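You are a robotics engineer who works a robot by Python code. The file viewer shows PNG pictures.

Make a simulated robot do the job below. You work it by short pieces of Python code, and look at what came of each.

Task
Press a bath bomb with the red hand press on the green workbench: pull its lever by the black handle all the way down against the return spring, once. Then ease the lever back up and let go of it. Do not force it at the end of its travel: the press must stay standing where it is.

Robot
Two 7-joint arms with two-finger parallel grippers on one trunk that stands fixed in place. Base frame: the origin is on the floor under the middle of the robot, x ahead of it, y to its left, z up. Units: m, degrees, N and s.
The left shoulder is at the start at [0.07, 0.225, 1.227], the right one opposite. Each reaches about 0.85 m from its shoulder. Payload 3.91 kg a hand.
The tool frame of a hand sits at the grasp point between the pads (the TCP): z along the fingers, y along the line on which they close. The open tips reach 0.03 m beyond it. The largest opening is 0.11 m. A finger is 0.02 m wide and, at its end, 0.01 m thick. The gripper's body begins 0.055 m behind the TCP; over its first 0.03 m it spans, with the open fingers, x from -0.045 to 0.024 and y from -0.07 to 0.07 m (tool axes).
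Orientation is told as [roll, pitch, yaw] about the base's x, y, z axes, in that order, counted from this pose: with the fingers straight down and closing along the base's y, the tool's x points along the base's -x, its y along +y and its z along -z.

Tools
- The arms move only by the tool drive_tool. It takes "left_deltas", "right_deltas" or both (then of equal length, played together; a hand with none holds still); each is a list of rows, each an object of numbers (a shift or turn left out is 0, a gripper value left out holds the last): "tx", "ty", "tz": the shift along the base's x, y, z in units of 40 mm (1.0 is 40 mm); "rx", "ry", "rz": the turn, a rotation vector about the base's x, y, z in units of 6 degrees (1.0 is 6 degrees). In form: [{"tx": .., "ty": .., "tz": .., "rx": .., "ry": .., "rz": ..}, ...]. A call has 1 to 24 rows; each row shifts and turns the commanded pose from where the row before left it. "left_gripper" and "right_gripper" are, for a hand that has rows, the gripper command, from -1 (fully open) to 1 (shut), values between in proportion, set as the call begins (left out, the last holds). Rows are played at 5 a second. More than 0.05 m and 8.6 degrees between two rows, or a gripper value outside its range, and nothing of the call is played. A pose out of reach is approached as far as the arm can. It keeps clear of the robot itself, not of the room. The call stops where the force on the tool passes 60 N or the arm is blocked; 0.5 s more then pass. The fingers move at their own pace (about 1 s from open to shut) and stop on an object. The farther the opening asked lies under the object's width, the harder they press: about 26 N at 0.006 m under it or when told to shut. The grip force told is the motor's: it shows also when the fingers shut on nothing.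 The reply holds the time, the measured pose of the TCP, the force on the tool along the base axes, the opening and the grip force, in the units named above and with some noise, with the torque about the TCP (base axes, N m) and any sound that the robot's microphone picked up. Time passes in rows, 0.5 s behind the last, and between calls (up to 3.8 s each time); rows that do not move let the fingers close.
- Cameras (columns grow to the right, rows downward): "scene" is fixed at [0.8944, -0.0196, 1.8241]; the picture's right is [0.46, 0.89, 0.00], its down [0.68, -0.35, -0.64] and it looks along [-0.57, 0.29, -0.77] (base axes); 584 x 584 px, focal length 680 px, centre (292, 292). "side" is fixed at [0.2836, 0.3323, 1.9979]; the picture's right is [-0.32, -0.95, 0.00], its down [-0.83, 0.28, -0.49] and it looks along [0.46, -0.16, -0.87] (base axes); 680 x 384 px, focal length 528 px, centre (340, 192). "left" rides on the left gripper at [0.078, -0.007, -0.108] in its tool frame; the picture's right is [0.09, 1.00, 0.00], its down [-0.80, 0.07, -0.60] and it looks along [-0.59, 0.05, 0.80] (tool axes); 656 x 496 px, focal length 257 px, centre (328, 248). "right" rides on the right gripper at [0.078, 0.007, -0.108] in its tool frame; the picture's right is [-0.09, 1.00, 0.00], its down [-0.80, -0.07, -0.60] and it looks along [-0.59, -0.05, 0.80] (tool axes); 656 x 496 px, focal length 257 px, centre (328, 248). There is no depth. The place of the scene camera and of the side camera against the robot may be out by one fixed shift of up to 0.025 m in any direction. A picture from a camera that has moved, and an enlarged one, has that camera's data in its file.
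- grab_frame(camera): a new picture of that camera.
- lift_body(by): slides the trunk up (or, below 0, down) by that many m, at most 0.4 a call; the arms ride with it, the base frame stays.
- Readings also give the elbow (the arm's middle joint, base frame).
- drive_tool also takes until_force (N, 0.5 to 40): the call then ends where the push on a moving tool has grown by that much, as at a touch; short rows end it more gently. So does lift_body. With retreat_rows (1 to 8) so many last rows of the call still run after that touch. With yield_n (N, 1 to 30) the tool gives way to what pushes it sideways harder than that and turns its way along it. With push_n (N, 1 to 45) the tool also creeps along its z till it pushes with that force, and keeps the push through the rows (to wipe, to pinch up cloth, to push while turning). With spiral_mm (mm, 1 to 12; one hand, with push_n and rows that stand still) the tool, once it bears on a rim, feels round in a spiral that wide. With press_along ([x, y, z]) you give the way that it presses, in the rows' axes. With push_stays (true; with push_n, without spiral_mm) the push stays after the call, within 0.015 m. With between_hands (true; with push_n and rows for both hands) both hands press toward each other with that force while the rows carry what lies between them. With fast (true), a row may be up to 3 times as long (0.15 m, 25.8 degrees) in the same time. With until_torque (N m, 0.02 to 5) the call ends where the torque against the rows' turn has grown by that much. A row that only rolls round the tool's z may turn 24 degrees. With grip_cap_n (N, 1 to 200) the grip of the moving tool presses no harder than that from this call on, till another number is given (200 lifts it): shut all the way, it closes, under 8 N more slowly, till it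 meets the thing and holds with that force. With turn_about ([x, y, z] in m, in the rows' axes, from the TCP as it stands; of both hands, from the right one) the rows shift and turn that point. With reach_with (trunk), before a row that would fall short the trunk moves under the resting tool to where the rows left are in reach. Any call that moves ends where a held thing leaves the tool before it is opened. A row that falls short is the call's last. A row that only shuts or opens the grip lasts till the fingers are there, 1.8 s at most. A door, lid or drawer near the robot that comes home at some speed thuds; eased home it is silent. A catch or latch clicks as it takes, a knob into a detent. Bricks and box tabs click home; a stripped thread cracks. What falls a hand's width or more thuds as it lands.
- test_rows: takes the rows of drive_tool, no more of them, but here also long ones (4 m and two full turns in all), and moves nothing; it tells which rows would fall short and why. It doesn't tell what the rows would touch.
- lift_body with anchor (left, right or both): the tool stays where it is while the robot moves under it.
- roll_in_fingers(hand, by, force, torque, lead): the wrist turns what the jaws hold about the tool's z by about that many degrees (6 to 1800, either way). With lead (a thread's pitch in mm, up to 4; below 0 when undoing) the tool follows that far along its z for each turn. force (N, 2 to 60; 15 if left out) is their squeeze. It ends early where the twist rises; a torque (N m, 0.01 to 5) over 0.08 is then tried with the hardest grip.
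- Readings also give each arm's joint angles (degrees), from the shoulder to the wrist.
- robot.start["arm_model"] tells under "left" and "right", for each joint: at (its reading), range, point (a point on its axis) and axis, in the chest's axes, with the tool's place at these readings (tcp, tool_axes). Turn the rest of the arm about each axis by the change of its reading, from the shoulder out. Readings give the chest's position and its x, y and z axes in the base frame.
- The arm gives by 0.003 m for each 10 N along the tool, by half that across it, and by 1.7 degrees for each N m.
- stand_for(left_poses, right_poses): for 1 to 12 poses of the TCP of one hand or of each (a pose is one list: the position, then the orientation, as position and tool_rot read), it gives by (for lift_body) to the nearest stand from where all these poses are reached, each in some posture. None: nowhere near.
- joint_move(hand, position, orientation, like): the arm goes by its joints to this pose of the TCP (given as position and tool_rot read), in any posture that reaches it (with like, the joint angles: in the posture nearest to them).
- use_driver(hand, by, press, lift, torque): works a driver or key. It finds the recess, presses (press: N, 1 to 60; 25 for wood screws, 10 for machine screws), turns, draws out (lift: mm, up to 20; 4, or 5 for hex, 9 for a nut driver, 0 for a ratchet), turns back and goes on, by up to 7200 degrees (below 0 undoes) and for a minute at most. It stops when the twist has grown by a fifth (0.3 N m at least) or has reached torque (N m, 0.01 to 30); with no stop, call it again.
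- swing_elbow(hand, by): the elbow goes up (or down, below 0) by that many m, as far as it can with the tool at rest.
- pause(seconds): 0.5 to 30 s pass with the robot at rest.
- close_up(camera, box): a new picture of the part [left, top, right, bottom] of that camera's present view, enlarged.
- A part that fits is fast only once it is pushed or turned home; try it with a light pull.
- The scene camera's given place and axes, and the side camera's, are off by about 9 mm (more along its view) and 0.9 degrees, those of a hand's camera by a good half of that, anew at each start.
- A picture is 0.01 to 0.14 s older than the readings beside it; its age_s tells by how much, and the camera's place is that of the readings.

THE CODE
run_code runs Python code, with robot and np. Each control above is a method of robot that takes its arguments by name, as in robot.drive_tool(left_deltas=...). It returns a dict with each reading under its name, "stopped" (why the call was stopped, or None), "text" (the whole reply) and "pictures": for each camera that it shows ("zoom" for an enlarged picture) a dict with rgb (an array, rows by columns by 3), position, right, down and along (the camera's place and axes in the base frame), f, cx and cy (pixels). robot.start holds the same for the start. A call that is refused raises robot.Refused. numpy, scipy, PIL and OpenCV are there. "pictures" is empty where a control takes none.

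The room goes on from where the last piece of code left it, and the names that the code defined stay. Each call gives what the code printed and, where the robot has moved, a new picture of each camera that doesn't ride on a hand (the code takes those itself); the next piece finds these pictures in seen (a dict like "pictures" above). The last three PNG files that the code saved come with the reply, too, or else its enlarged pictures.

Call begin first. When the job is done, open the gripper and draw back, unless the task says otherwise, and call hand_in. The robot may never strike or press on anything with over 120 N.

Request:
begin()

```text
The code runs in /workdir/runs/start0.
clock: 0.0
left_position: [0.3843, 0.3554, 1.4202]
left_tool_rot: [-0.1, 0.2, 0.0]
left_ft_force: [-0.4, -0.1, 0.8]
left_moment: [0.0, 0.01, -0.02]
left_grip_width: 0.11
left_gripper_force: 0.0
left_joint angles: [166.7, -17.8, 140.9, 78.3, -62.7, 115.1, 82.6]
left_elbow: [0.1535, 0.1442, 1.5051]
right_position: [0.3056, 0.0112, 1.4036]
right_tool_rot: [0.0, 0.1, 0.1]
right_ft_force: [0.8, -0.2, 0.2]
right_moment: [-0.04, 0.0, -0.02]
right_grip_width: 0.1101
right_gripper_force: 0.1
right_joint angles: [159.9, 12.0, -118.4, 81.2, 69.6, 115.0, -52.8]
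right_elbow: [0.1834, -0.2704, 1.5052]
trunk travel left (down, up): [-0.722, 0.218]
chest position: [0.0035, -0.0007, 1.2267]
chest axes: [[1.0, 0.0, -0.003], [0.0, 1.0, -0.0006], [0.003, 0.0006, 1.0]]
at 0 s; pictures: scene, side
```

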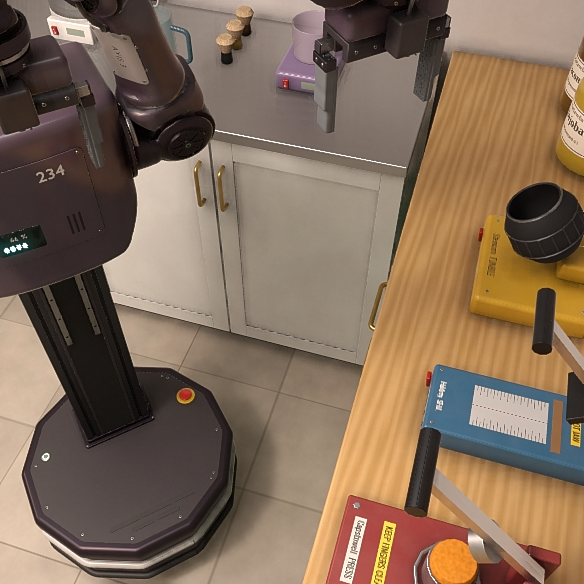

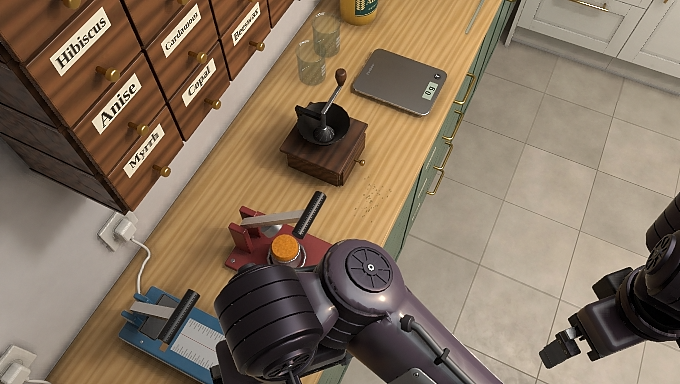

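```python
from PIL import Image
print(robot.start.keys())
for k,v in robot.start.items():
    if k not in('pictures',): print(k, v)
for c in ['left','right']:
    r=robot.grab_frame(camera=c)
    p=r['pictures'][c]
    print({k:v for k,v in p.items() if k!='rgb'})
    Image.fromarray(p['rgb']).save(f'{c}.png')
r=robot.close_up(camera='side',box=[200,170,360,300])
print(r['text'])
Image.fromarray(r['pictures']['zoom']['rgb']).save('z.png')
```

```text
dict_keys(['stopped', 'text', 'clock', 'left_position', 'left_tool_rot', 'left_ft_force', 'left_moment', 'left_grip_width', 'left_gripper_force', 'left_joint angles', 'left_elbow', 'right_position', 'right_tool_rot', 'right_ft_force', 'right_moment', 'right_grip_width', 'right_gripper_force', 'right_joint angles', 'right_elbow', 'trunk travel left (down, up)', 'chest position', 'chest axes', 'pictures', 'arm_model'])
stopped None
text clock: 0.0
left_position: [0.3843, 0.3554, 1.4202]
left_tool_rot: [-0.1, 0.2, 0.0]
left_ft_force: [-0.4, -0.1, 0.8]
left_moment: [0.0, 0.01, -0.02]
left_grip_width: 0.11
left_gripper_force: 0.0
left_joint angles: [166.7, -17.8, 140.9, 78.3, -62.7, 115.1, 82.6]
left_elbow: [0.1535, 0.1442, 1.5051]
right_position: [0.3056, 0.0112, 1.4036]
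right_tool_rot: [0.0, 0.1, 0.1]
right_ft_force: [0.8, -0.2, 0.2]
right_moment: [-0.04, 0.0, -0.02]
right_grip_width: 0.1101
right_gripper_force: 0.1
right_joint angles: [159.9, 12.0, -118.4, 81.2, 69.6, 115.0, -52.8]
right_elbow: [0.1834, -0.2704, 1.5052]
trunk travel left (down, up): [-0.722, 0.218]
chest position: [0.0035, -0.0007, 1.2267]
chest axes: [[1.0, 0.0, -0.003], [0.0, 1.0, -0.0006], [0.003, 0.0006, 1.0]]
clock 0.0
left_position [0.3843, 0.3554, 1.4202]
left_tool_rot [-0.1, 0.2, 0.0]
left_ft_force [-0.4, -0.1, 0.8]
left_moment [0.0, 0.01, -0.02]
left_grip_width 0.11
left_gripper_force 0.0
left_joint angles [166.7, -17.8, 140.9, 78.3, -62.7, 115.1, 82.6]
left_elbow [0.1535, 0.1442, 1.5051]
right_position [0.3056, 0.0112, 1.4036]
right_tool_rot [0.0, 0.1, 0.1]
right_ft_force [0.8, -0.2, 0.2]
right_moment [-0.04, 0.0, -0.02]
right_grip_width 0.1101
right_gripper_force 0.1
right_joint angles [159.9, 12.0, -118.4, 81.2, 69.6, 115.0, -52.8]
right_elbow [0.1834, -0.2704, 1.5052]
trunk travel left (down, up) [-0.722, 0.218]
chest position [0.0035, -0.0007, 1.2267]
chest axes [[1.0, 0.0, -0.003], [0.0, 1.0, -0.0006], [0.003, 0.0006, 1.0]]
arm_model {'left': {'at': [166.69, -17.8, 140.91, 78.3, -62.67, 115.12, 82.65], 'range': [[-66.0, 170.0], [-23.0, 147.0], [-147.0, 147.0], [2.0, 144.0], [-84.0, 84.0], [-115.0, 115.0], [-172.0, 172.0]], 'point': [[0.0663, 0.1543, 0.0005], [0.0663, 0.2243, 0.0005], [0.0858, 0.1967, 0.084], [0.1472, 0.1445, 0.2789], [0.3839, 0.2859, 0.3538], [0.375, 0.3532, 0.3856], [0.3753, 0.3533, 0.3306]], 'axis': [[0.0, -1.0, -0.0006], [-0.9738, -0.0001, 0.2273], [-0.2164, 0.3062, -0.927], [-0.5602, 0.7388, 0.3748], [-0.0497, 0.4216, -0.9054], [-0.9918, -0.128, -0.0051], [-0.0051, -0.0006, 1.0]], 'slides': [False, False, False, False, False, False,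 False], 'tcp': [0.376, 0.3533, 0.1956], 'tool_axes': [[-1.0, -0.0001, -0.0051], [-0.0001, 1.0, 0.0006], [0.0051, 0.0006, -1.0]]}, 'right': {'at': [159.92, 12.01, -118.35, 81.23, 69.57, 115.04, -52.77], 'range': [[-66.0, 170.0], [-23.0, 147.0], [-147.0, 147.0], [2.0, 144.0], [-84.0, 84.0], [-115.0, 115.0], [-172.0, 172.0]], 'point': [[0.0663, -0.1557, 0.0003], [0.0663, -0.2257, 0.0003], [0.0963, -0.2445, 0.083], [0.1764, -0.2711, 0.2763], [0.3392, -0.0444, 0.3376], [0.2979, 0.0096, 0.3691], [0.2982, 0.0097, 0.3141]], 'axis': [[0.0, -1.0, -0.0006], [0.9402, 0.0002, -0.3405], [0.3331, -0.2086, 0.9195], [-0.7938, 0.4642, 0.3928], [0.2515, -0.3375, 0.9071], [-0.796, -0.6053, -0.0045], [0.0052, 0.0006, -1.0]], 'slides': [False, False, False, False, False, False, False], 'tcp': [0.2989, 0.0098, 0.1791], 'tool_axes': [[-1.0, -0.0004, -0.0052], [-0.0004, 1.0, 0.0006], [0.0052, 0.0006, -1.0]]}}
{'position': array([0.3074, 0.3471, 1.5285]), 'right': array([-8.92e-02,  9.96e-01, -9.00e-04]), 'down': array([0.802 , 0.0724, 0.5928]), 'along': array([ 0.5905,  0.0521, -0.8054]), 'f': 257.1, 'cx': 328.0, 'cy': 248.0, 'age_s': 0.054}
{'position': array([0.2296, 0.0183, 1.5111]), 'right': array([ 8.95e-02,  9.96e-01, -1.00e-04]), 'down': array([ 0.8012, -0.0719,  0.5941]), 'along': array([ 0.5917, -0.0533, -0.8044]), 'f': 257.1, 'cx': 328.0, 'cy': 248.0, 'age_s': 0.033}
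2.95 times; it has an f, cx and cy of its own
at 0 s; pictures: left.png, right.png, z.png
```

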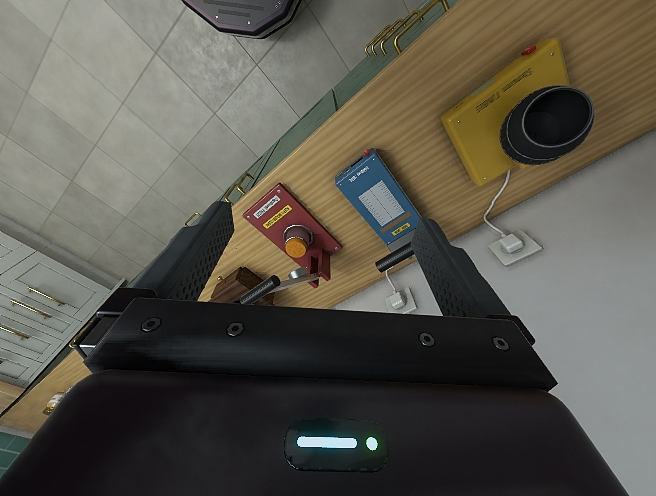

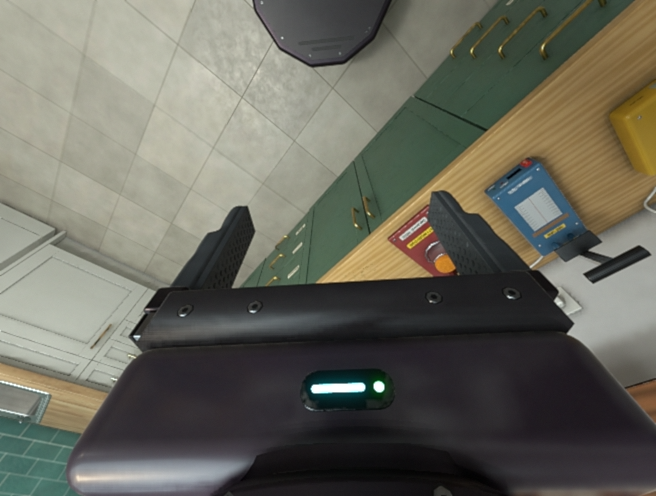

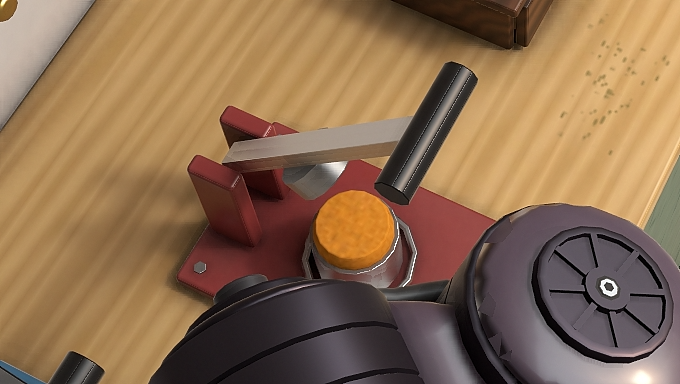

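```python
def cam(p): return {k:(np.array(v) if k in('position','right','down','along') else v) for k,v in p.items()}
def ray(p,u,v):
    d=np.array(p['along'])+np.array(p['right'])*(u-p['cx'])/p['f']+np.array(p['down'])*(v-p['cy'])/p['f']
    return np.array(p['position']),d/np.linalg.norm(d)
def tri(obs):
    A=np.zeros((3,3));b=np.zeros(3);rs=[ray(*o) for o in obs]
    for o,d in rs:
        M=np.eye(3)-np.outer(d,d);A+=M;b+=M@o
    x=np.linalg.solve(A,b)
    return x,[round(float(np.linalg.norm(np.cross(x-o,d))),4) for o,d in rs]
def proj(p,x):
    q=np.array(x)-np.array(p['position']);z=q@np.array(p['along'])
    return np.array([p['cx']+p['f']*(q@np.array(p['right']))/z,p['cy']+p['f']*(q@np.array(p['down']))/z])
def onz(p,u,v,z):
    o,d=ray(p,u,v);return o+d*(z-o[2])/d[2]
def zoom(c,box,name):
    r=robot.close_up(camera=c,box=box);p=r['pictures']['zoom']
    Image.fromarray(p['rgb']).save(name+'.png');print(name,p['rgb'].shape,{k:v for k,v in p.items() if k!='rgb'});return p
np.set_printoptions(precision=4,suppress=True)
zL=zoom('left',[225,170,365,315],'zL')
zS=zoom('scene',[320,400,584,584],'zS')
zD=zoom('side',[210,175,350,285],'zD')
```

```text
zL (496, 656, 3) {'position': array([0.3074, 0.3471, 1.5285]), 'right': array([-0.0892,  0.996 , -0.0009]), 'down': array([0.802 , 0.0724, 0.5928]), 'along': array([ 0.5905,  0.0521, -0.8054]), 'f': 879.4, 'cx': 440.9, 'cy': 266.8, 'age_s': 0.054}
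zS (584, 584, 3) {'position': array([ 0.8944, -0.0196,  1.8241]), 'right': array([0.4587, 0.8886, 0.    ]), 'down': array([ 0.683 , -0.3526, -0.6397]), 'along': array([-0.5684,  0.2934, -0.7687]), 'f': 1503.2, 'cx': -61.9, 'cy': -61.9, 'age_s': 0.121}
zD (384, 680, 3) {'position': array([0.2836, 0.3323, 1.9979]), 'right': array([-0.3205, -0.9472,  0.    ]), 'down': array([-0.8276,  0.28  , -0.4865]), 'along': array([ 0.4609, -0.156 , -0.8737]), 'f': 1841.5, 'cx': 549.5, 'cy': 59.3, 'age_s': 0.063}
at 0 s; pictures: zL.png, zS.png, zD.png
```

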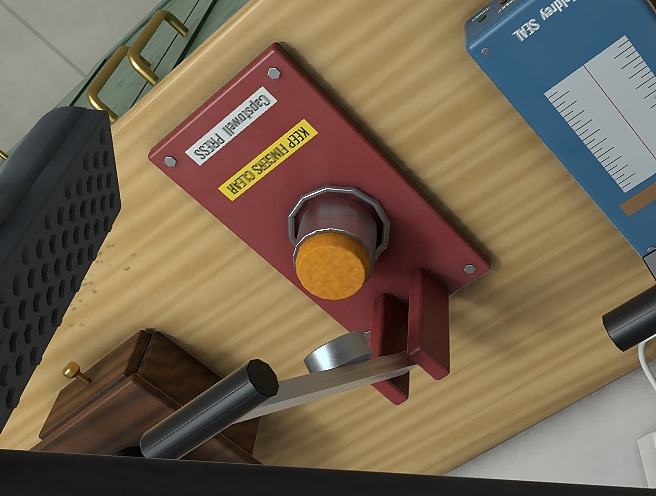

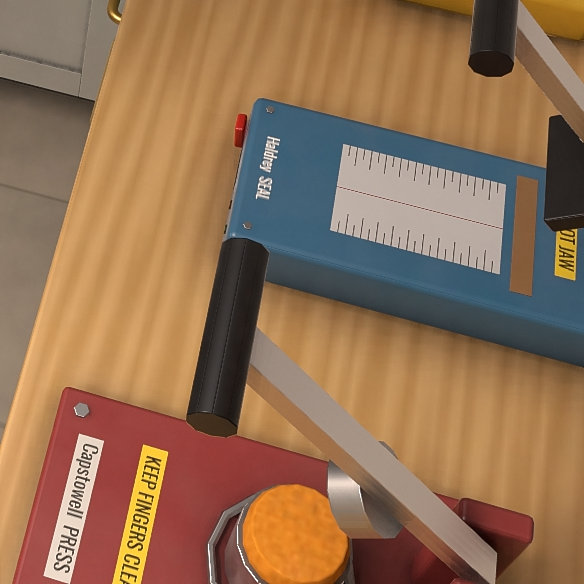

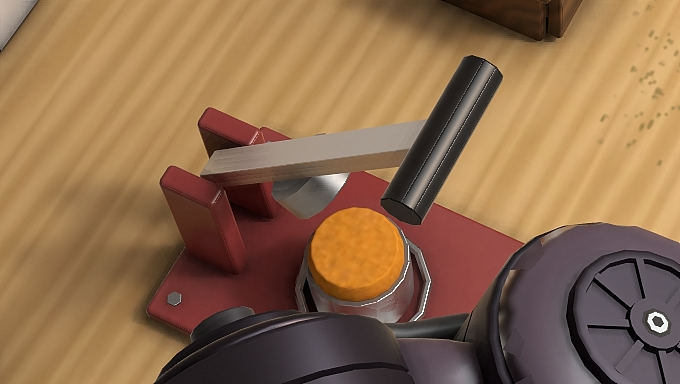

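```python
P={}
P['hA']=[(zL,263,378),(zS,246,249),(zD,402,210)]
P['hB']=[(zL,153,444),(zS,212,424),(zD,484,67)]
P['bomb']=[(zL,331,268),(zS,297,529),(zD,357,249)]
P['boltF']=[(zL,273,74),(zS,82,410)]
P['boltR']=[(zL,469,269),(zD,174,298)]
P['postA']=[(zL,428,364),(zD,191,184)]
P['postB']=[(zL,390,391),(zD,230,125)]
P['barend']=[(zL,410,360),(zD,206,165)]
for k,o in P.items():
    print(k,*tri(o))
    if len(o)==3:
        print('   ',tri(o[:2]),tri(o[1:]),tri(o[::2]))
```

```text
hA [0.6567 0.2771 1.1716] [0.0021, 0.0062, 0.0064]
    (array([0.6537, 0.2756, 1.1702]), [0.0032, 0.0032]) (array([0.6572, 0.2758, 1.1753]), [0.006, 0.006]) (array([0.6682, 0.2778, 1.158 ]), [0.0019, 0.0019])
hB [0.7204 0.2127 1.1699] [0.0035, 0.0046, 0.0079]
    (array([0.7172, 0.2104, 1.1685]), [0.0006, 0.0006]) (array([0.7212, 0.2134, 1.1738]), [0.006, 0.006]) (array([0.7308, 0.2117, 1.1589]), [0.0049, 0.0049])
bomb [0.7366 0.2961 0.9598] [0.0025, 0.0059, 0.0077]
    (array([0.7336, 0.294 , 0.958 ]), [0.0021, 0.0021]) (array([0.7372, 0.2954, 0.9648]), [0.0066, 0.0066]) (array([0.7549, 0.2967, 0.9322]), [0.0032, 0.0032])
boltF [0.5985 0.24   0.8943] [0.0032, 0.0032]
boltR [0.7852 0.4177 0.8769] [0.0025, 0.0025]
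postA [0.8035 0.3826 0.9891] [0.0024, 0.0024]
postB [0.8317 0.3517 0.9949] [0.0012, 0.0012]
barend [0.8293 0.3704 0.9578] [0.0043, 0.0043]
at 0 s; pictures: none, as the robot has not moved
```

```python
from scipy.spatial.transform import Rotation as Rot
R0=np.diag([-1.,1,-1])
def R_of(rpy): return Rot.from_euler('xyz',rpy,degrees=True).as_matrix()@R0
def rpy_of(R): return Rot.from_matrix(R@R0.T).as_euler('xyz',degrees=True)
Z=np.array([0,0,1.])
u=np.array([-0.715,-0.699,0]);u/=np.linalg.norm(u)
piv=np.array([0.812,0.366,0.975]);L=0.262
def toolR(phi,s,u):
    ph=np.radians(phi);z=-(np.cos(ph)*u+np.sin(ph)*Z)
    a=np.cross(Z,u)  # handle axis, toward grinder side
    x=s*a;y=np.cross(z,x);return np.c_[x,y,z]
print(np.cross(Z,u))
def rows_to(p0,Ra,p1,Rb,n=None,step=0.035,ang=7):
    dp=np.array(p1)-np.array(p0);rv=Rot.from_matrix(Rb@Ra.T).as_rotvec(degrees=True)
    if n is None:n=int(max(1,np.ceil(np.linalg.norm(dp)/step),np.ceil(np.linalg.norm(rv)/ang)))
    t=dp/n/0.04;r=rv/n/6
    return [dict(tx=float(t[0]),ty=float(t[1]),tz=float(t[2]),rx=float(r[0]),ry=float(r[1]),rz=float(r[2])) for _ in range(n)]
st=robot.start
for hand in['left','right']:
  for s in(1,-1):
    poses=[]
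    for th in(48,30,10,-8):
        p=piv+L*(np.cos(np.radians(th))*u+np.sin(np.radians(th))*Z)
        poses.append(list(map(float,p))+list(map(float,rpy_of(toolR(th+30,s,u)))))
    r=robot.stand_for(**{hand+'_poses':poses})
    print(hand,s,np.round(poses[0],2),r['text'])
    rows=[];pp=np.array(st[hand+'_position']);RR=R_of(st[hand+'_tool_rot'])
    for q in poses:
        rows+=rows_to(pp,RR,q[:3],R_of(q[3:]),n=2);pp=np.array(q[:3]);RR=R_of(q[3:])
    print('   ',robot.test_rows(**{hand+'_deltas':rows})['text'])
```

```text
[ 0.6991 -0.7151  0.    ]
left 1 [  0.69   0.24   1.17 -12.     0.   134.35] by: 0.0
    left hand would fall short: row 1, 2, 3, 4, 5, 6, 7, 8 (row 1: joint 3, 5, 6 at its end (1 is at the shoulder); short by 0.137 m and 45.0 degrees; another posture of the arm reaches the last pose; with reach_with the robot looks for a place from which the rows are in reach)
left -1 [  0.69   0.24   1.17  12.     0.   -45.65] by: 0.1
    left hand would fall short: row 1, 2, 3, 4, 5, 6, 7, 8 (row 1: joint 3, 5, 6 at its end (1 is at the shoulder); short by 0.118 m and 13.0 degrees; another posture of the arm reaches the last pose; with reach_with the robot looks for a place from which the rows are in reach)
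right 1 [  0.69   0.24   1.17 -12.     0.   134.35] by: None
    right hand would fall short: row 1, 2, 3, 4, 5, 6, 7, 8 (row 1: joint 3, 5 at its end (1 is at the shoulder); short by 0.094 m and 25.0 degrees; another posture of the arm reaches the last pose; with reach_with the robot looks for a place from which the rows are in reach)
right -1 [  0.69   0.24   1.17  12.     0.   -45.65] by: None
    right hand would fall short: row 1, 2, 3, 4, 5, 6, 7, 8 (row 1: the arm would meet the robot's body; short by 0.074 m and 7.0 degrees; another posture of the arm reaches the last pose; with reach_with the robot looks for a place from which the rows are in reach)
at 0 s; pictures: scene, side
```

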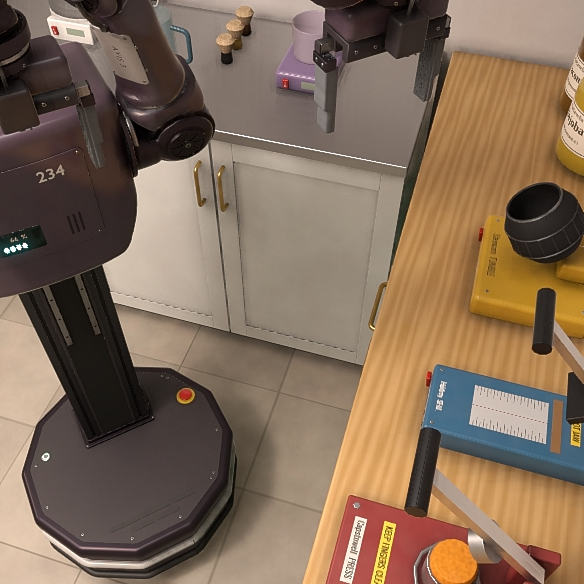

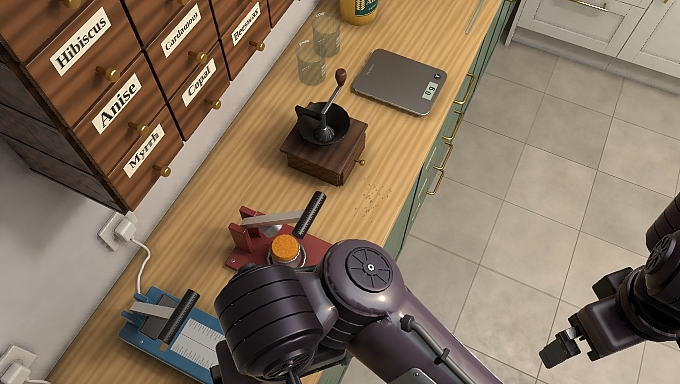

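```python
from scipy.optimize import least_squares
AM=st['arm_model']
chest0=np.array(st['chest position']);CA=np.array(st['chest axes']).T
def fk(hand,q,dz=0,pts=False):
    m=AM[hand];R=np.eye(3);t=np.zeros(3);out=[]
    for i in range(7):
        ax=np.array(m['axis'][i]);ax=ax/np.linalg.norm(ax);pt=np.array(m['point'][i])
        out.append(CA@(R@pt+t)+chest0+dz*Z)
        Ri=Rot.from_rotvec(ax*np.radians(q[i]-m['at'][i])).as_matrix()
        t=R@(pt-Ri@pt)+t;R=R@Ri
    p=CA@(R@np.array(m['tcp'])+t)+chest0+dz*Z
    RR=CA@R@np.array(m['tool_axes']).T
    return (p,RR,np.array(out)) if pts else (p,RR)
print(fk('left',AM['left']['at'],pts=True))
def ik(hand,p,R,q0,dz=0,w=0.002):
    rg=np.array(AM[hand]['range']);mid=rg.mean(1);hw=(rg[:,1]-rg[:,0])/2
    def f(q):
        pp,RR=fk(hand,q,dz)
        return np.r_[(pp-p)*10,Rot.from_matrix(RR@R.T).as_rotvec()*2,w*((q-mid)/hw)**3*5]
    r=least_squares(f,np.clip(q0,rg[:,0]+.1,rg[:,1]-.1),bounds=(rg[:,0],rg[:,1]),max_nfev=40)
    return r.x,np.linalg.norm(r.fun[:6]),np.min(np.minimum(r.x-rg[:,0],rg[:,1]-r.x))
import time
t0=time.time()
rng=np.random.default_rng(0)
for hand in['left','right']:
  for s in(1,-1):
    for dz in(0,0.12,-0.12):
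      best=None
      for q0 in([40,30,0,80,0,0,60*s],[60,50,-60,80,0,40,-60*s],[60,50,60,80,0,-40,0]):
        q=np.array(q0,float);qs=[];e=0;mg=99
        for th in(-8,20,48):
            p=piv+L*(np.cos(np.radians(th))*u+np.sin(np.radians(th))*Z)
            q,ee,m_=ik(hand,p,toolR(th+25,s,u),q,dz);e=max(e,ee);mg=min(mg,m_);qs.append(q)
        sc=mg-1000*e
        if best is None or sc>best[0]:best=(sc,e,mg,qs)
      print(hand,s,dz,round(best[1],4),round(best[2],1),np.round(best[3][0]),np.round(best[3][-1]))
print(time.time()-t0)
```

```text
(array([0.3801, 0.3527, 1.421 ]), array([[-1.    , -0.0001,  0.0021],
       [-0.0001,  1.    ,  0.    ],
       [-0.0021,  0.    , -1.    ]]), array([[0.0698, 0.1536, 1.2269],
       [0.0698, 0.2236, 1.2269],
       [0.0896, 0.1961, 1.3103],
       [0.1515, 0.144 , 1.5051],
       [0.3885, 0.2854, 1.5792],
       [0.3797, 0.3527, 1.611 ],
       [0.3798, 0.3528, 1.556 ]]))
left 1 0 0.0589 0.0 [  60.   25.  -80.   81.  -46. -101. -124.] [  96.    4.   13.    9.  -84. -115. -149.]
left 1 0.12 0.0001 5.6 [ 43.   7. -89.  46.  73. -71. 140.] [  58.    8.  -23.   62.   34. -109.  112.]
left 1 -0.12 0.1033 0.0 [  81.   29. -106.   93.   47. -109.  157.] [ 104.    2.    5.   16.  -44. -115.  172.]
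left -1 0 0.11 0.0 [  63.   27.  -87.   84.  -24. -100.   39.] [  70.    5.  -11.   60.    0. -115.  -45.]
left -1 0.12 0.0 6.6 [  59.   18. -103.   65.   -7.  -90.   40.] [  56.    7.  -15.   65.    9. -108.  -50.]
left -1 -0.12 0.0862 0.0 [  66.   32.  -78.   96.   -9. -106.   13.] [ 108.    3.    9.    8.  -60. -115.    8.]
right 1 0 0.8913 0.0 [ 50.   7. -75.  71.   0. -19. -37.] [ 93. -23. -37.  21. -67. -43. -24.]
right 1 0.12 0.7585 0.0 [ 43.  -3. -78.  46.   9.  -2. -42.] [ 79. -23. -38.  25. -56. -48. -34.]
right 1 -0.12 0.8994 0.0 [ 63.  11. -73.  82. -12. -29. -23.] [ 128.  -23. -147.   30.   -3.   62.   76.]
right -1 0 0.7748 0.0 [  87.   -0. -129.   70.   15.  -25. -161.] [ 120.  -23. -139.   37.  -21.   50. -122.]
right -1 0.12 0.7351 0.0 [  66.   -8. -132.   44.   24.  -17. -167.] [ 107.  -23. -130.   36.  -34.   34. -139.]
right -1 -0.12 0.8991 0.0 [  98.    7. -117.   82.   -0.  -26. -158.] [ 128.  -23. -147.   30.   -3.   62. -104.]
11.827035188674927
at 0 s; pictures: none, as the robot has not moved
```

```python
print('blue handle end',tri([(zS,492,63),(zL,614,333)]), tri([(zS,492,63),(st['pictures']['side'],193,294)]))
t0=time.time()
hand='left'
for s in(-1,):
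  for dl in(10,20,30):
    for dz in(0.1,0.15,0.2):
      res=[]
      for q0 in([56,7,-15,65,9,-108,-50],[150,0,130,70,-60,100,40],[90,30,-80,65,9,-100,0]):
        q=np.array(q0,float);qs=[];e=0;mg=99
        for th in(48,20,-8):
            p=piv+L*(np.cos(np.radians(th))*u+np.sin(np.radians(th))*Z)
            q,ee,m_=ik(hand,p,toolR(th+dl,s,u),q,dz);e=max(e,ee);mg=min(mg,m_);qs.append(q)
        print(s,dl,dz,round(e,4),round(mg,1),np.round(qs[0]),np.round(qs[-1]))
print(time.time()-t0)
```

```text
blue handle end (array([0.6156, 0.4673, 1.1547]), [0.0043, 0.0043]) (array([0.6185, 0.4678, 1.1564]), [0.0066, 0.0066])
-1 10 0.1 0.0 10.7 [  53.   13.  -25.   75.    7. -104.  -41.] [  62.    9. -111.   55.  -36.  -97.   71.]
-1 10 0.1 0.8814 0.0 [ 89. -15. 147.   2. -80.  91.  74.] [ 44. -23. 140.   2. -79.   9. 136.]
-1 10 0.1 0.0 10.7 [  53.   13.  -25.   75.    7. -104.  -41.] [  62.    9. -111.   55.  -36.  -97.   71.]
-1 10 0.15 0.0 15.7 [ 48.  13. -26.  75.   8. -99. -39.] [  57.    3. -118.   42.  -19.  -91.   62.]
-1 10 0.15 0.7718 0.0 [ 83. -15. 147.   2. -58.  82. 101.] [ 38. -22.  92.  11. -60.  49. 167.]
-1 10 0.15 0.0 15.7 [ 48.  13. -26.  75.   8. -99. -39.] [  57.    3. -118.   42.  -19.  -91.   62.]
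-1 10 0.2 0.0088 6.0 [ 44.  14. -26.  73.   1. -94. -32.] [  44.  -11. -122.    8.    0.  -76.   49.]
-1 10 0.2 0.782 0.0 [ 78. -14. 147.   2. -42.  76. 119.] [ 36. -18.  90.   7. -55.  49. 172.]
-1 10 0.2 0.0088 6.0 [ 44.  14. -27.  73.   7. -94. -36.] [  44.  -11. -122.    8.    0.  -76.   49.]
-1 20 0.1 0.0 6.7 [  56.    8.  -18.   69.    8. -108.  -47.] [  62.   15. -103.   63.  -35.  -93.   65.]
-1 20 0.1 0.8764 0.0 [ 91. -12. 147.   2. -84. 102.  64.] [ 46. -23. 134.   2. -75.  23. 137.]
-1 20 0.1 0.0 6.7 [  56.    8.  -18.   69.    8. -108.  -47.] [  62.   15. -103.   63.  -35.  -93.   65.]
-1 20 0.15 0.0 11.6 [  51.    9.  -18.   69.   10. -103.  -47.] [  59.   10. -110.   53.  -16.  -88.   55.]
-1 20 0.15 0.7995 0.0 [ 86. -13. 147.   2. -84. 100.  66.] [ 44. -23. 147.   2. -72.   9. 136.]
-1 20 0.15 0.0 11.6 [  51.    9.  -18.   69.   10. -103.  -47.] [  59.   10. -110.   53.  -16.  -88.   55.]
-1 20 0.2 0.0001 17.2 [ 47.   8. -18.  67.   8. -98. -45.] [  47.    2. -110.   32.   24.  -79.   21.]
-1 20 0.2 0.6858 0.0 [112. -23. 145.  65.  28.  34. 164.] [ 39. -20.  97.   7. -50.  47. 172.]
-1 20 0.2 0.0001 17.2 [ 47.   8. -18.  67.   8. -98. -45.] [  47.    2. -110.   32.   24.  -78.   21.]
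-1 30 0.1 0.0001 3.0 [  60.    5.  -11.   61.    9. -112.  -51.] [ 60.  20. -93.  69. -33. -89.  57.]
-1 30 0.1 0.8639 0.0 [ 91.  -9. 147.   2. -84. 111.  58.] [ 49. -23. 139.   2. -70.  28. 134.]
-1 30 0.1 0.0001 3.0 [  60.    5.  -11.   61.    9. -112.  -51.] [ 60.  20. -93.  69. -33. -89.  57.]
-1 30 0.15 0.0 7.8 [  55.    5.  -11.   61.   11. -107.  -52.] [  57.   17. -100.   61.  -12.  -85.   43.]
-1 30 0.15 0.8349 0.0 [ 87.  -9. 147.   2. -84. 110.  60.] [ 46. -23. 147.   2. -68.  19. 134.]
-1 30 0.15 0.0 7.8 [  55.    5.  -11.   61.   11. -107.  -52.] [  57.   17. -100.   61.  -12.  -85.   43.]
-1 30 0.2 0.0 13.3 [  51.    4.  -11.   59.   12. -102.  -53.] [ 43.   6. -94.  40.  38. -72.  -2.]
-1 30 0.2 0.8585 0.0 [ 83. -10. 147.   2. -84. 107.  62.] [ 43. -21. 147.   2. -62.  16. 138.]
-1 30 0.2 0.0 13.3 [  51.    4.  -11.   59.   12. -102.  -53.] [ 43.   6. -94.  40.  38. -72.  -2.]
9.750476121902466
at 0 s; pictures: none, as the robot has not moved
```

```python
def show(r,h='left'):
    print({k:r[k] for k in r if k.startswith(h) or k in('stopped','clock','chest position')})
r=robot.lift_body(by=0.15);print(r['text'])
rows=[dict(ty=-1.0,tz=-0.2)]*6
print(robot.test_rows(right_deltas=rows)['text'])
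for ph in(45,60):
  for p in([0.5,0.25,1.4],[0.55,0.15,1.35],[0.5,0.15,1.45]):
    q,e,m_=ik('left',np.array(p),toolR(ph,-1,u),[51,9,-18,69,10,-103,-47],0.15)
    print(ph,p,np.round(q),round(e,4),round(m_,1),fk('left',q,0.15,True)[2][[3,5]].round(2).tolist())
```

```text
clock: 2.4
left_position: [0.3848, 0.356, 1.569]
left_tool_rot: [-0.2, 0.2, 0.0]
left_ft_force: [-0.1, 0.3, -0.4]
left_moment: [-0.02, 0.01, 0.02]
left_grip_width: 0.11
left_gripper_force: 0.0
left_joint angles: [166.8, -17.8, 141.0, 78.4, -62.5, 115.1, 82.8]
left_elbow: [0.1496, 0.1467, 1.6545]
right_position: [0.3079, 0.012, 1.554]
right_tool_rot: [-0.1, 0.1, 0.1]
right_ft_force: [0.8, 0.5, -0.4]
right_moment: [-0.01, -0.03, -0.01]
right_grip_width: 0.1101
right_gripper_force: 0.0
right_joint angles: [159.9, 12.0, -118.3, 81.3, 69.5, 115.1, -52.8]
right_elbow: [0.1822, -0.2704, 1.6531]
trunk travel left (down, up): [-0.872, 0.068]
chest position: [0.0048, 0.0009, 1.3763]
chest axes: [[1.0, 0.0, -0.0031], [0.0, 1.0, -0.0007], [0.0031, 0.0007, 1.0]]
right hand would fall short: row 3, 4, 5, 6 (row 3: joint 1, 6 at its end (1 is at the shoulder); short by 0.017 m and 0.0 degrees; no clear posture reaches the last pose from here; it does with the tool turned by [11.0, -11.0, 0.0] degrees about the base axes; with reach_with the robot looks for a place from which the rows are in reach)
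45 [0.5, 0.25, 1.4] [  41.   28.  -17.  128.   -0. -115.  -41.] 0.7107 0.0 [[0.26, 0.36, 1.19], [0.38, 0.19, 1.48]]
45 [0.55, 0.15, 1.35] [  51.   21.  -36.  113.   -0. -115.  -26.] 0.5837 0.0 [[0.3, 0.32, 1.21], [0.44, 0.09, 1.45]]
45 [0.5, 0.15, 1.45] [  55.   21.  -30.  121.   -0. -115.  -33.] 1.0587 0.0 [[0.31, 0.32, 1.23], [0.39, 0.11, 1.51]]
60 [0.5, 0.25, 1.4] [  38.   19.   -9.  125.    0. -115.  -46.] 1.0235 0.0 [[0.26, 0.32, 1.17], [0.4, 0.21, 1.48]]
60 [0.55, 0.15, 1.35] [  46.   11.  -25.  110.   -0. -115.  -32.] 0.799 0.0 [[0.3, 0.27, 1.18], [0.46, 0.11, 1.46]]
60 [0.5, 0.15, 1.45] [  51.   12.  -22.  119.   -0. -115.  -36.] 1.3163 0.0 [[0.31, 0.28, 1.2], [0.4, 0.13, 1.52]]
at 2 s; pictures: scene, side
```

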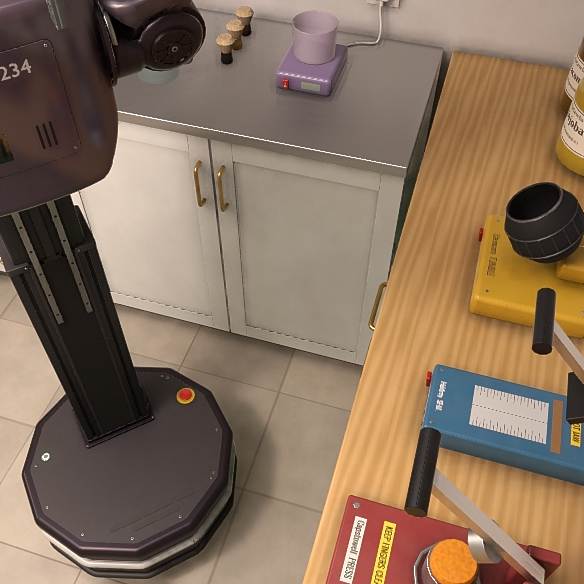

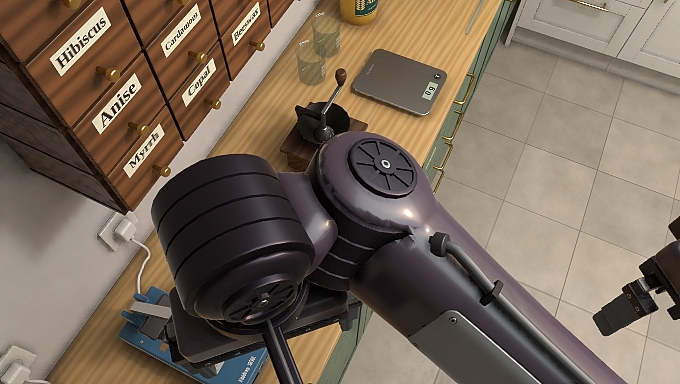

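```python
for ph,p in[(15,[0.55,0.25,1.4]),(20,[0.55,0.2,1.35]),(30,[0.58,0.15,1.3]),(40,[0.58,0.15,1.25]),(55,[0.63,0.19,1.25]),(68,[0.67,0.227,1.23])]:
    q,e,m_=ik('left',np.array(p),toolR(ph,-1,u),[51,9,-18,69,10,-103,-47],0.18)
    print(ph,p,np.round(q),round(e,4),round(m_,1),fk('left',q,0.18,True)[2][[3,5]].round(2).tolist())
for rows in([dict(ty=-1.0,tz=0.2,tx=0.2)]*6,[dict(ty=-1.0,tx=0.3,ry=-0.5,rx=0.3)]*6):
    print(robot.test_rows(right_deltas=rows)['text'])
```

```text
15 [0.55, 0.25, 1.4] [  66.   47.  -58.  121.   -0. -115.  -15.] 0.027 0.0 [[0.27, 0.43, 1.33], [0.42, 0.12, 1.45]]
20 [0.55, 0.2, 1.35] [  63.   41.  -62.  119.   -0. -115.   -9.] 0.1499 0.0 [[0.29, 0.41, 1.31], [0.42, 0.09, 1.41]]
30 [0.58, 0.15, 1.3] [  58.   28.  -59.  106.    0. -115.   -9.] 0.1097 0.0 [[0.31, 0.35, 1.27], [0.46, 0.04, 1.39]]
40 [0.58, 0.15, 1.25] [  49.   23.  -51.  103.    0. -115.  -11.] 0.0216 0.0 [[0.29, 0.33, 1.23], [0.48, 0.05, 1.37]]
55 [0.63, 0.19, 1.25] [  48.   15.  -32.   90.    5. -112.  -31.] 0.0001 2.9 [[0.3, 0.29, 1.22], [0.55, 0.11, 1.41]]
68 [0.67, 0.227, 1.23] [  51.    8.  -19.   74.    9. -109.  -45.] 0.0001 5.8 [[0.31, 0.26, 1.24], [0.62, 0.18, 1.41]]
right hand would fall short: row 3, 4, 5, 6 (row 3: joint 1, 6 at its end (1 is at the shoulder); short by 0.032 m and 0.0 degrees; no clear posture reaches the last pose from here; it does with the tool turned by [15.0, 0.0, 0.0] degrees about the base axes; with reach_with the robot looks for a place from which the rows are in reach)
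right hand would fall short: row 2, 3, 4, 5, 6 (row 2: joint 5, 6 at its end (1 is at the shoulder); short by 0.01 m and 1.0 degrees; the last pose is in reach with the trunk moved by 0.05 m; with reach_with the robot looks for a place from which the rows are in reach)
at 2 s; pictures: scene, side
```

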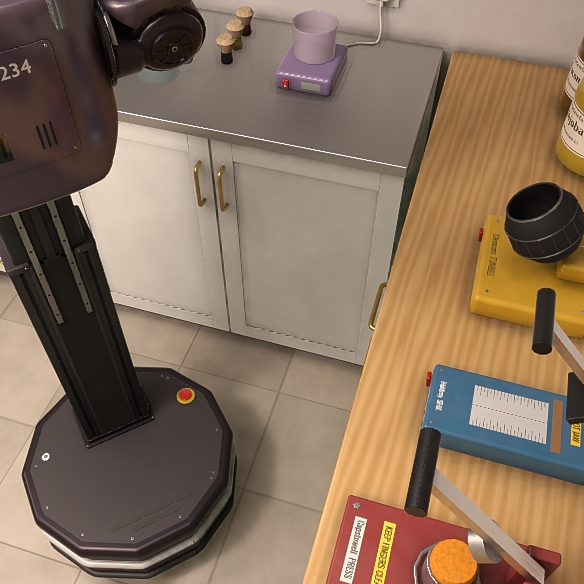

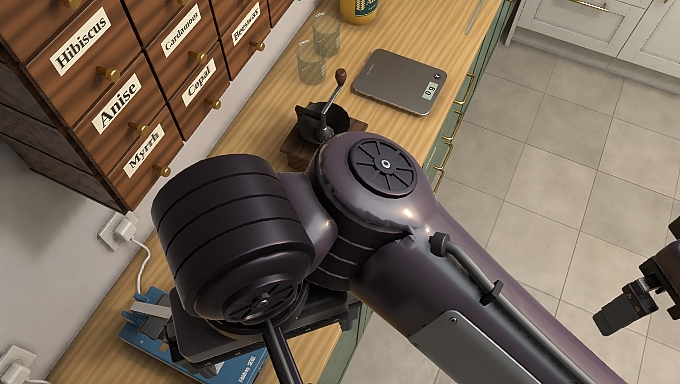

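```python
sd=st['pictures']['side']
b1=onz(sd,290,45,0.875);b2=onz(sd,60,352,0.875);print('back edge',b1,b2)
f1=onz(sd,490,25,0.875);f2=onz(sd,385,245,0.875);print('front edge',f1,f2)
w=(b1-b2);w/=np.linalg.norm(w);n=np.cross(w,Z);print(w,n,n@b1,n@f1,n@f2,n@piv)
o,d=ray(sd,30,168);t=(n@b1-n@o)/(n@d);c=o+t*d;print('cab rear',c)
cf=onz(sd,130,212,c[2]);print('cab front',cf,n@cf)
qa=np.array(r['left_joint angles'])
for ph,p,yaw in[(10,[0.56,0.27,1.45],0),(20,[0.52,0.25,1.45],25),(25,[0.52,0.2,1.42],45)]:
    Rt=Rot.from_euler('z',-yaw,degrees=True).as_matrix()@toolR(ph,-1,u)
    q,e,m_=ik('left',np.array(p),Rt,[51,9,-18,69,10,-103,-47],0.15)
    print(ph,p,np.round(q),round(e,4),round(m_,1))
    for s_ in np.linspace(0,1,6):
        pp,RR,pts=fk('left',qa+(q-qa)*s_,0.15,True);print('    ',pp.round(2),round(n@pp,2),pts[3].round(2),pts[5].round(2))
```

```text
back edge [1.3818 0.1129 0.875 ] [0.7014 0.807  0.875 ]
front edge [ 1.2693 -0.4697  0.875 ] [0.7101 0.0783 0.875 ]
[ 0.7    -0.7141  0.    ] [-0.7141 -0.7     0.    ] -1.065793644382464 -0.57767620163354 -0.561913968806186 -0.8360728523613264
cab rear [0.852  0.6533 1.2932]
cab front [0.7237 0.5153 1.2932] -0.8775197048444044
10 [0.56, 0.27, 1.45] [  73.   46.  -53.  117.   -1. -114.  -24.] 0.0001 1.3
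     [0.38 0.35 1.57] -0.52 [0.15 0.14 1.66] [0.38 0.35 1.76]
     [0.16 0.63 1.56] -0.55 [0.23 0.22 1.63] [0.28 0.55 1.68]
     [-0.03  0.62  1.76] -0.41 [0.29 0.28 1.57] [0.14 0.57 1.7 ]
     [0.09 0.44 1.96] -0.38 [0.32 0.34 1.49] [0.13 0.43 1.77]
     [0.43 0.28 1.85] -0.5 [0.32 0.38 1.4 ] [0.29 0.24 1.73]
     [0.56 0.27 1.45] -0.59 [0.28 0.43 1.32] [0.43 0.14 1.48]
20 [0.52, 0.25, 1.45] [  50.   36.  -25.  130.   23. -109.  -70.] 0.0002 6.4
     [0.38 0.35 1.57] -0.52 [0.15 0.14 1.66] [0.38 0.35 1.76]
     [0.21 0.62 1.52] -0.58 [0.25 0.21 1.61] [0.34 0.54 1.64]
     [0.06 0.69 1.66] -0.52 [0.32 0.26 1.53] [0.21 0.59 1.61]
     [0.12 0.59 1.83] -0.5 [0.35 0.31 1.43] [0.17 0.5  1.67]
     [0.38 0.4  1.8 ] -0.56 [0.33 0.35 1.32] [0.26 0.33 1.67]
     [0.52 0.25 1.45] -0.55 [0.27 0.39 1.23] [0.35 0.19 1.52]
25 [0.52, 0.2, 1.42] [  40.   14.  -14.  133.   25. -106.  -96.] 0.0001 9.1
     [0.38 0.35 1.57] -0.52 [0.15 0.14 1.66] [0.38 0.35 1.76]
     [0.25 0.6  1.52] -0.6 [0.26 0.18 1.61] [0.37 0.51 1.64]
     [0.15 0.68 1.65] -0.58 [0.34 0.22 1.51] [0.28 0.55 1.6 ]
     [0.24 0.6  1.78] -0.59 [0.37 0.24 1.39] [0.25 0.49 1.63]
     [0.45 0.42 1.72] -0.61 [0.35 0.27 1.27] [0.31 0.35 1.62]
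     [0.52 0.2  1.42] -0.51 [0.27 0.29 1.16] [0.35 0.2  1.5 ]
at 2 s; pictures: none, as the robot has not moved
```

```python
r=robot.drive_tool(right_deltas=[dict(ty=-0.9)]*2);show(r,'right')
Rt=Rot.from_euler('z',-25,degrees=True).as_matrix()@toolR(20,-1,u)
try:
    r=robot.joint_move(hand='left',position=[0.52,0.25,1.45],orientation=list(map(float,rpy_of(Rt))),like=[50,36,-25,130,23,-109,-70])
    print(r['text'])
except robot.Refused as e: print('refused',e)
```

```text
{'stopped': None, 'clock': 4.0, 'right_position': [0.3028, -0.0642, 1.5557], 'right_tool_rot': [0.0, 0.0, 0.1], 'right_ft_force': [-0.4, 0.4, -0.6], 'right_moment': [-0.03, -0.03, 0.01], 'right_grip_width': 0.1101, 'right_gripper_force': 0.1, 'right_joint angles': [167.3, 22.8, -126.7, 90.9, 68.7, 115.6, -60.4], 'right_elbow': [0.1434, -0.3262, 1.6525], "right joints allow a turn about the tool's z of": [210.0, -50.0], 'chest position': [0.0049, -0.0009, 1.3778]}
refused it found no way there; nothing moved
at 4 s; pictures: scene, side
```

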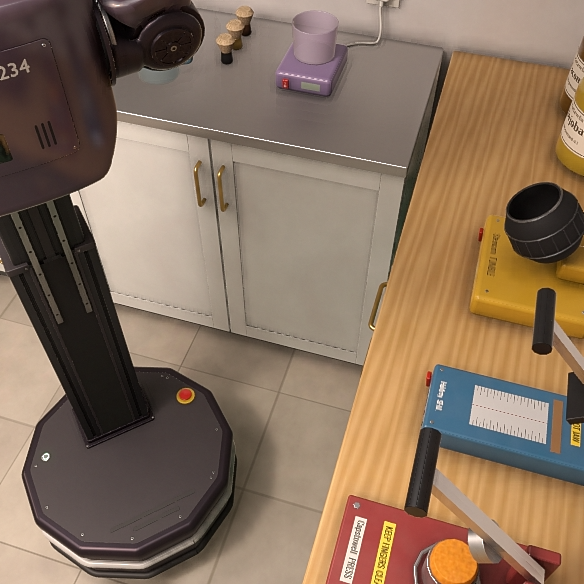

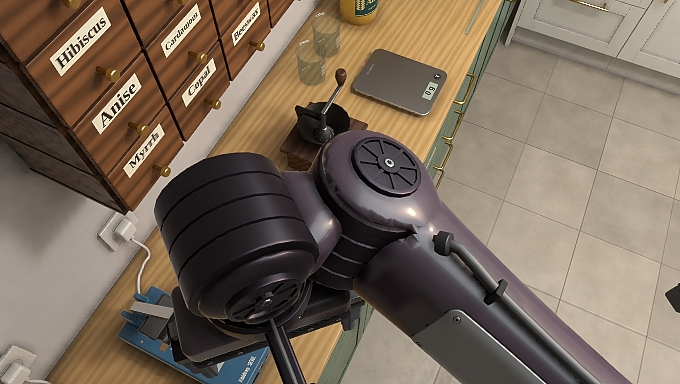

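```python
qa=np.array(r['left_joint angles']);qb=np.array([50,36,-25,130,23,-109,-70.])
for s_ in(0.17,0.34,0.5):
    q=qa+(qb-qa)*s_;pp,RR=fk('left',q,0.15)
    try:
        r=robot.joint_move(hand='left',position=list(map(float,pp)),orientation=list(map(float,rpy_of(RR))),like=list(map(float,q)))
        print(np.round(q),pp);show(r)
        if r['stopped']:break
    except robot.Refused as e: print('refused',s_,e);break
```

```text
[147.  -9. 113.  87. -48.  77.  57.] [0.2443 0.5909 1.5147]
{'stopped': None, 'clock': 6.3, 'left_position': [0.2438, 0.5909, 1.5161], 'left_tool_rot': [17.7, 40.0, -7.9], 'left_ft_force': [0.3, -0.4, -0.3], 'left_moment': [-0.03, 0.01, -0.03], 'left_grip_width': 0.11, 'left_gripper_force': 0.1, 'left_joint angles': [147.4, -9.5, 112.1, 88.3, -46.3, 77.0, 57.7], 'left_elbow': [0.2377, 0.1953, 1.6244], 'chest position': [0.0036, 0.0006, 1.3773]}
[127.   0.  85.  96. -34.  39.  31.] [0.0872 0.6892 1.6002]
{'stopped': None, 'clock': 7.8, 'left_position': [0.0865, 0.6897, 1.601], 'left_tool_rot': [-78.9, 79.3, -111.1], 'left_ft_force': [0.5, 0.0, -0.4], 'left_moment': [0.01, 0.0, -0.04], 'left_grip_width': 0.11, 'left_gripper_force': 0.0, 'left_joint angles': [130.3, 0.0, 87.2, 96.4, -38.2, 37.1, 28.0], 'left_elbow': [0.2953, 0.2432, 1.5747], 'chest position': [0.0035, 0.0003, 1.3786]}
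[108.   9.  58. 104. -20.   3.   6.] [0.0613 0.6574 1.7558]
{'stopped': None, 'clock': 9.7, 'left_position': [0.0607, 0.6583, 1.756], 'left_tool_rot': [-135.1, 30.9, -159.3], 'left_ft_force': [0.7, 0.5, 0.0], 'left_moment': [-0.03, -0.02, -0.01], 'left_grip_width': 0.11, 'left_gripper_force': 0.0, 'left_joint angles': [139.7, -2.1, 83.8, 101.5, -52.6, -10.5, -16.3], 'left_elbow': [0.2648, 0.2335, 1.6056], 'chest position': [0.0039, 0.0016, 1.3754]}
at 10 s; pictures: scene, side
```

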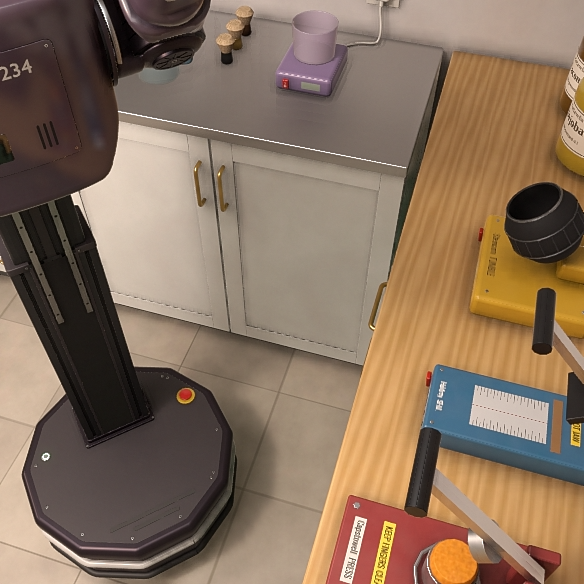

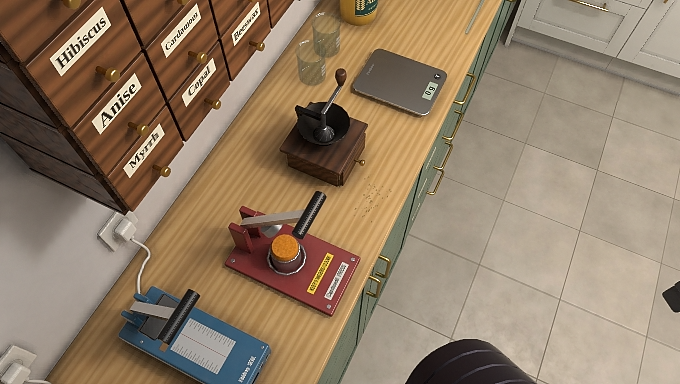

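```python
ref=zoom('side',[205,180,375,325],'ref')
refside=seen['side'];refscene=seen['scene']
qa=np.array(r['left_joint angles'])
for s_ in np.linspace(0,1,6):
    pp,RR,pts=fk('left',qa+(qb-qa)*s_,0.15,True);print('    ',pp.round(2),round(n@pp,2),pts[3].round(2),pts[5].round(2))
for s_ in(0.35,0.7,1.0):
    q=qa+(qb-qa)*s_;pp,RR=fk('left',q,0.15)
    try:
        r=robot.joint_move(hand='left',position=list(map(float,pp)),orientation=list(map(float,rpy_of(RR))),like=list(map(float,q)))
        print(np.round(q),pp);show(r)
        if r['stopped']:break
    except robot.Refused as e: print('refused',s_,e);break
```

```text
ref (384, 680, 3) {'position': array([0.2836, 0.3323, 1.9979]), 'right': array([-0.3205, -0.9472,  0.    ]), 'down': array([-0.8276,  0.28  , -0.4865]), 'along': array([ 0.4609, -0.156 , -0.8737]), 'f': 1397.0, 'cx': 472.4, 'cy': 31.8, 'age_s': 0.115}
     [0.06 0.65 1.76] -0.5 [0.26 0.23 1.61] [0.17 0.55 1.64]
     [0.07 0.63 1.81] -0.49 [0.32 0.27 1.54] [0.12 0.54 1.65]
     [0.16 0.55 1.85] -0.5 [0.35 0.3  1.46] [0.13 0.47 1.69]
     [0.31 0.45 1.83] -0.53 [0.35 0.34 1.38] [0.19 0.37 1.7 ]
     [0.46 0.34 1.69] -0.57 [0.32 0.37 1.3 ] [0.29 0.27 1.64]
     [0.52 0.25 1.44] -0.55 [0.27 0.39 1.23] [0.36 0.19 1.51]
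[108.  11.  46. 111. -26. -45. -35.] [0.1312 0.5758 1.8467]
{'stopped': None, 'clock': 11.2, 'left_position': [0.1302, 0.5749, 1.8458], 'left_tool_rot': [-162.8, -22.6, -137.3], 'left_ft_force': [0.9, 0.8, -0.2], 'left_moment': [0.03, -0.03, 0.0], 'left_grip_width': 0.11, 'left_gripper_force': 0.1, 'left_joint angles': [122.6, -2.5, 55.1, 112.0, -28.4, -50.8, -54.9], 'left_elbow': [0.3157, 0.2286, 1.546], 'chest position': [0.0036, 0.0011, 1.3784]}
refused 0.7 it found no way there; nothing moved
at 11 s; pictures: scene, side, ref.png
```

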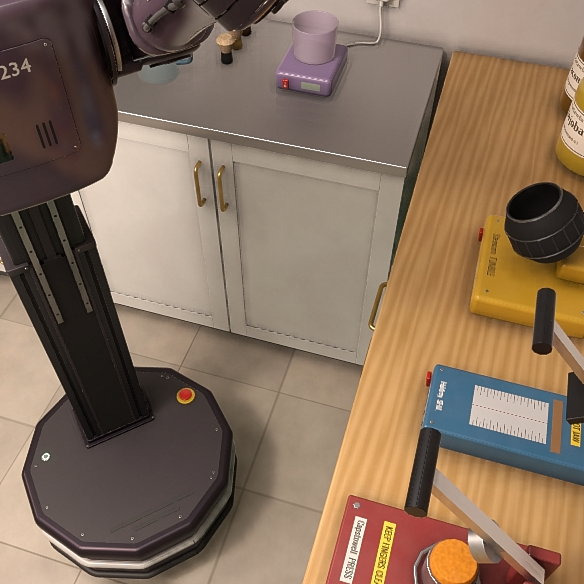

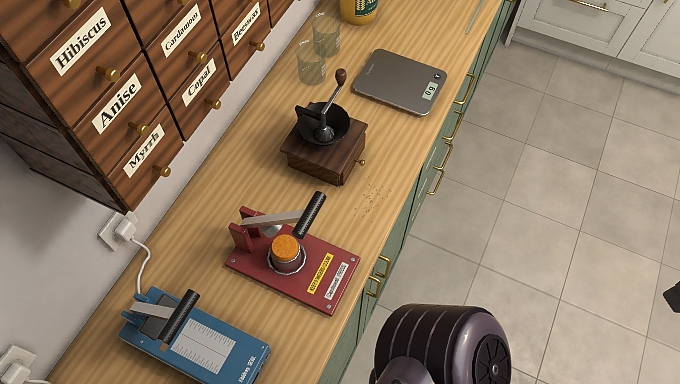

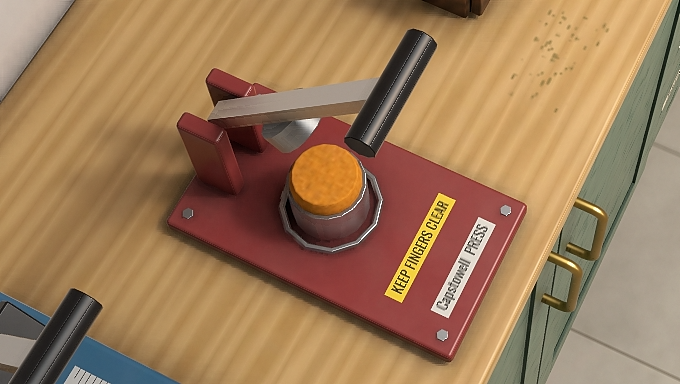

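```python
def jm(q,dz=0.15):
    global r
    pp,RR=fk('left',q,dz)
    try:
        r=robot.joint_move(hand='left',position=list(map(float,pp)),orientation=list(map(float,rpy_of(RR))),like=list(map(float,q)))
        print('ok',np.round(q),pp,r['left_joint angles'],r['stopped']);return True
    except robot.Refused as e: print('refused',np.round(q),pp,e);return False
qb=np.array([52,30,-25,118,20,-100,-70.]);print(fk('left',qb,0.15))
qa=np.array(r['left_joint angles'])
for s_ in np.linspace(0,1,6):
    pp,RR,pts=fk('left',qa+(qb-qa)*s_,0.15,True);print('    ',pp.round(2),round(n@pp,2),pts[3].round(2),pts[5].round(2))
for s_ in(0.25,0.5,0.75,1.0):
    if not jm(qa+(qb-qa)*s_) or r['stopped']:break
```

```text
(array([0.5864, 0.2523, 1.4451]), array([[-0.3342,  0.3324,  0.882 ],
       [ 0.9425,  0.1247,  0.3101],
       [-0.007 ,  0.9349, -0.3549]]))
     [0.13 0.57 1.85] -0.49 [0.32 0.23 1.55] [0.11 0.48 1.68]
     [0.2  0.52 1.87] -0.5 [0.35 0.26 1.49] [0.13 0.44 1.7 ]
     [0.31 0.45 1.85] -0.53 [0.36 0.29 1.42] [0.19 0.38 1.72]
     [0.43 0.37 1.78] -0.57 [0.36 0.31 1.35] [0.27 0.31 1.7 ]
     [0.54 0.3  1.64] -0.6 [0.33 0.34 1.28] [0.36 0.25 1.63]
     [0.59 0.25 1.45] -0.6 [0.29 0.37 1.23] [0.42 0.19 1.51]
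refused [105.   6.  35. 114. -16. -63. -59.] [0.2213 0.5011 1.8665] it found no way there; nothing moved
at 11 s; pictures: scene, side
```

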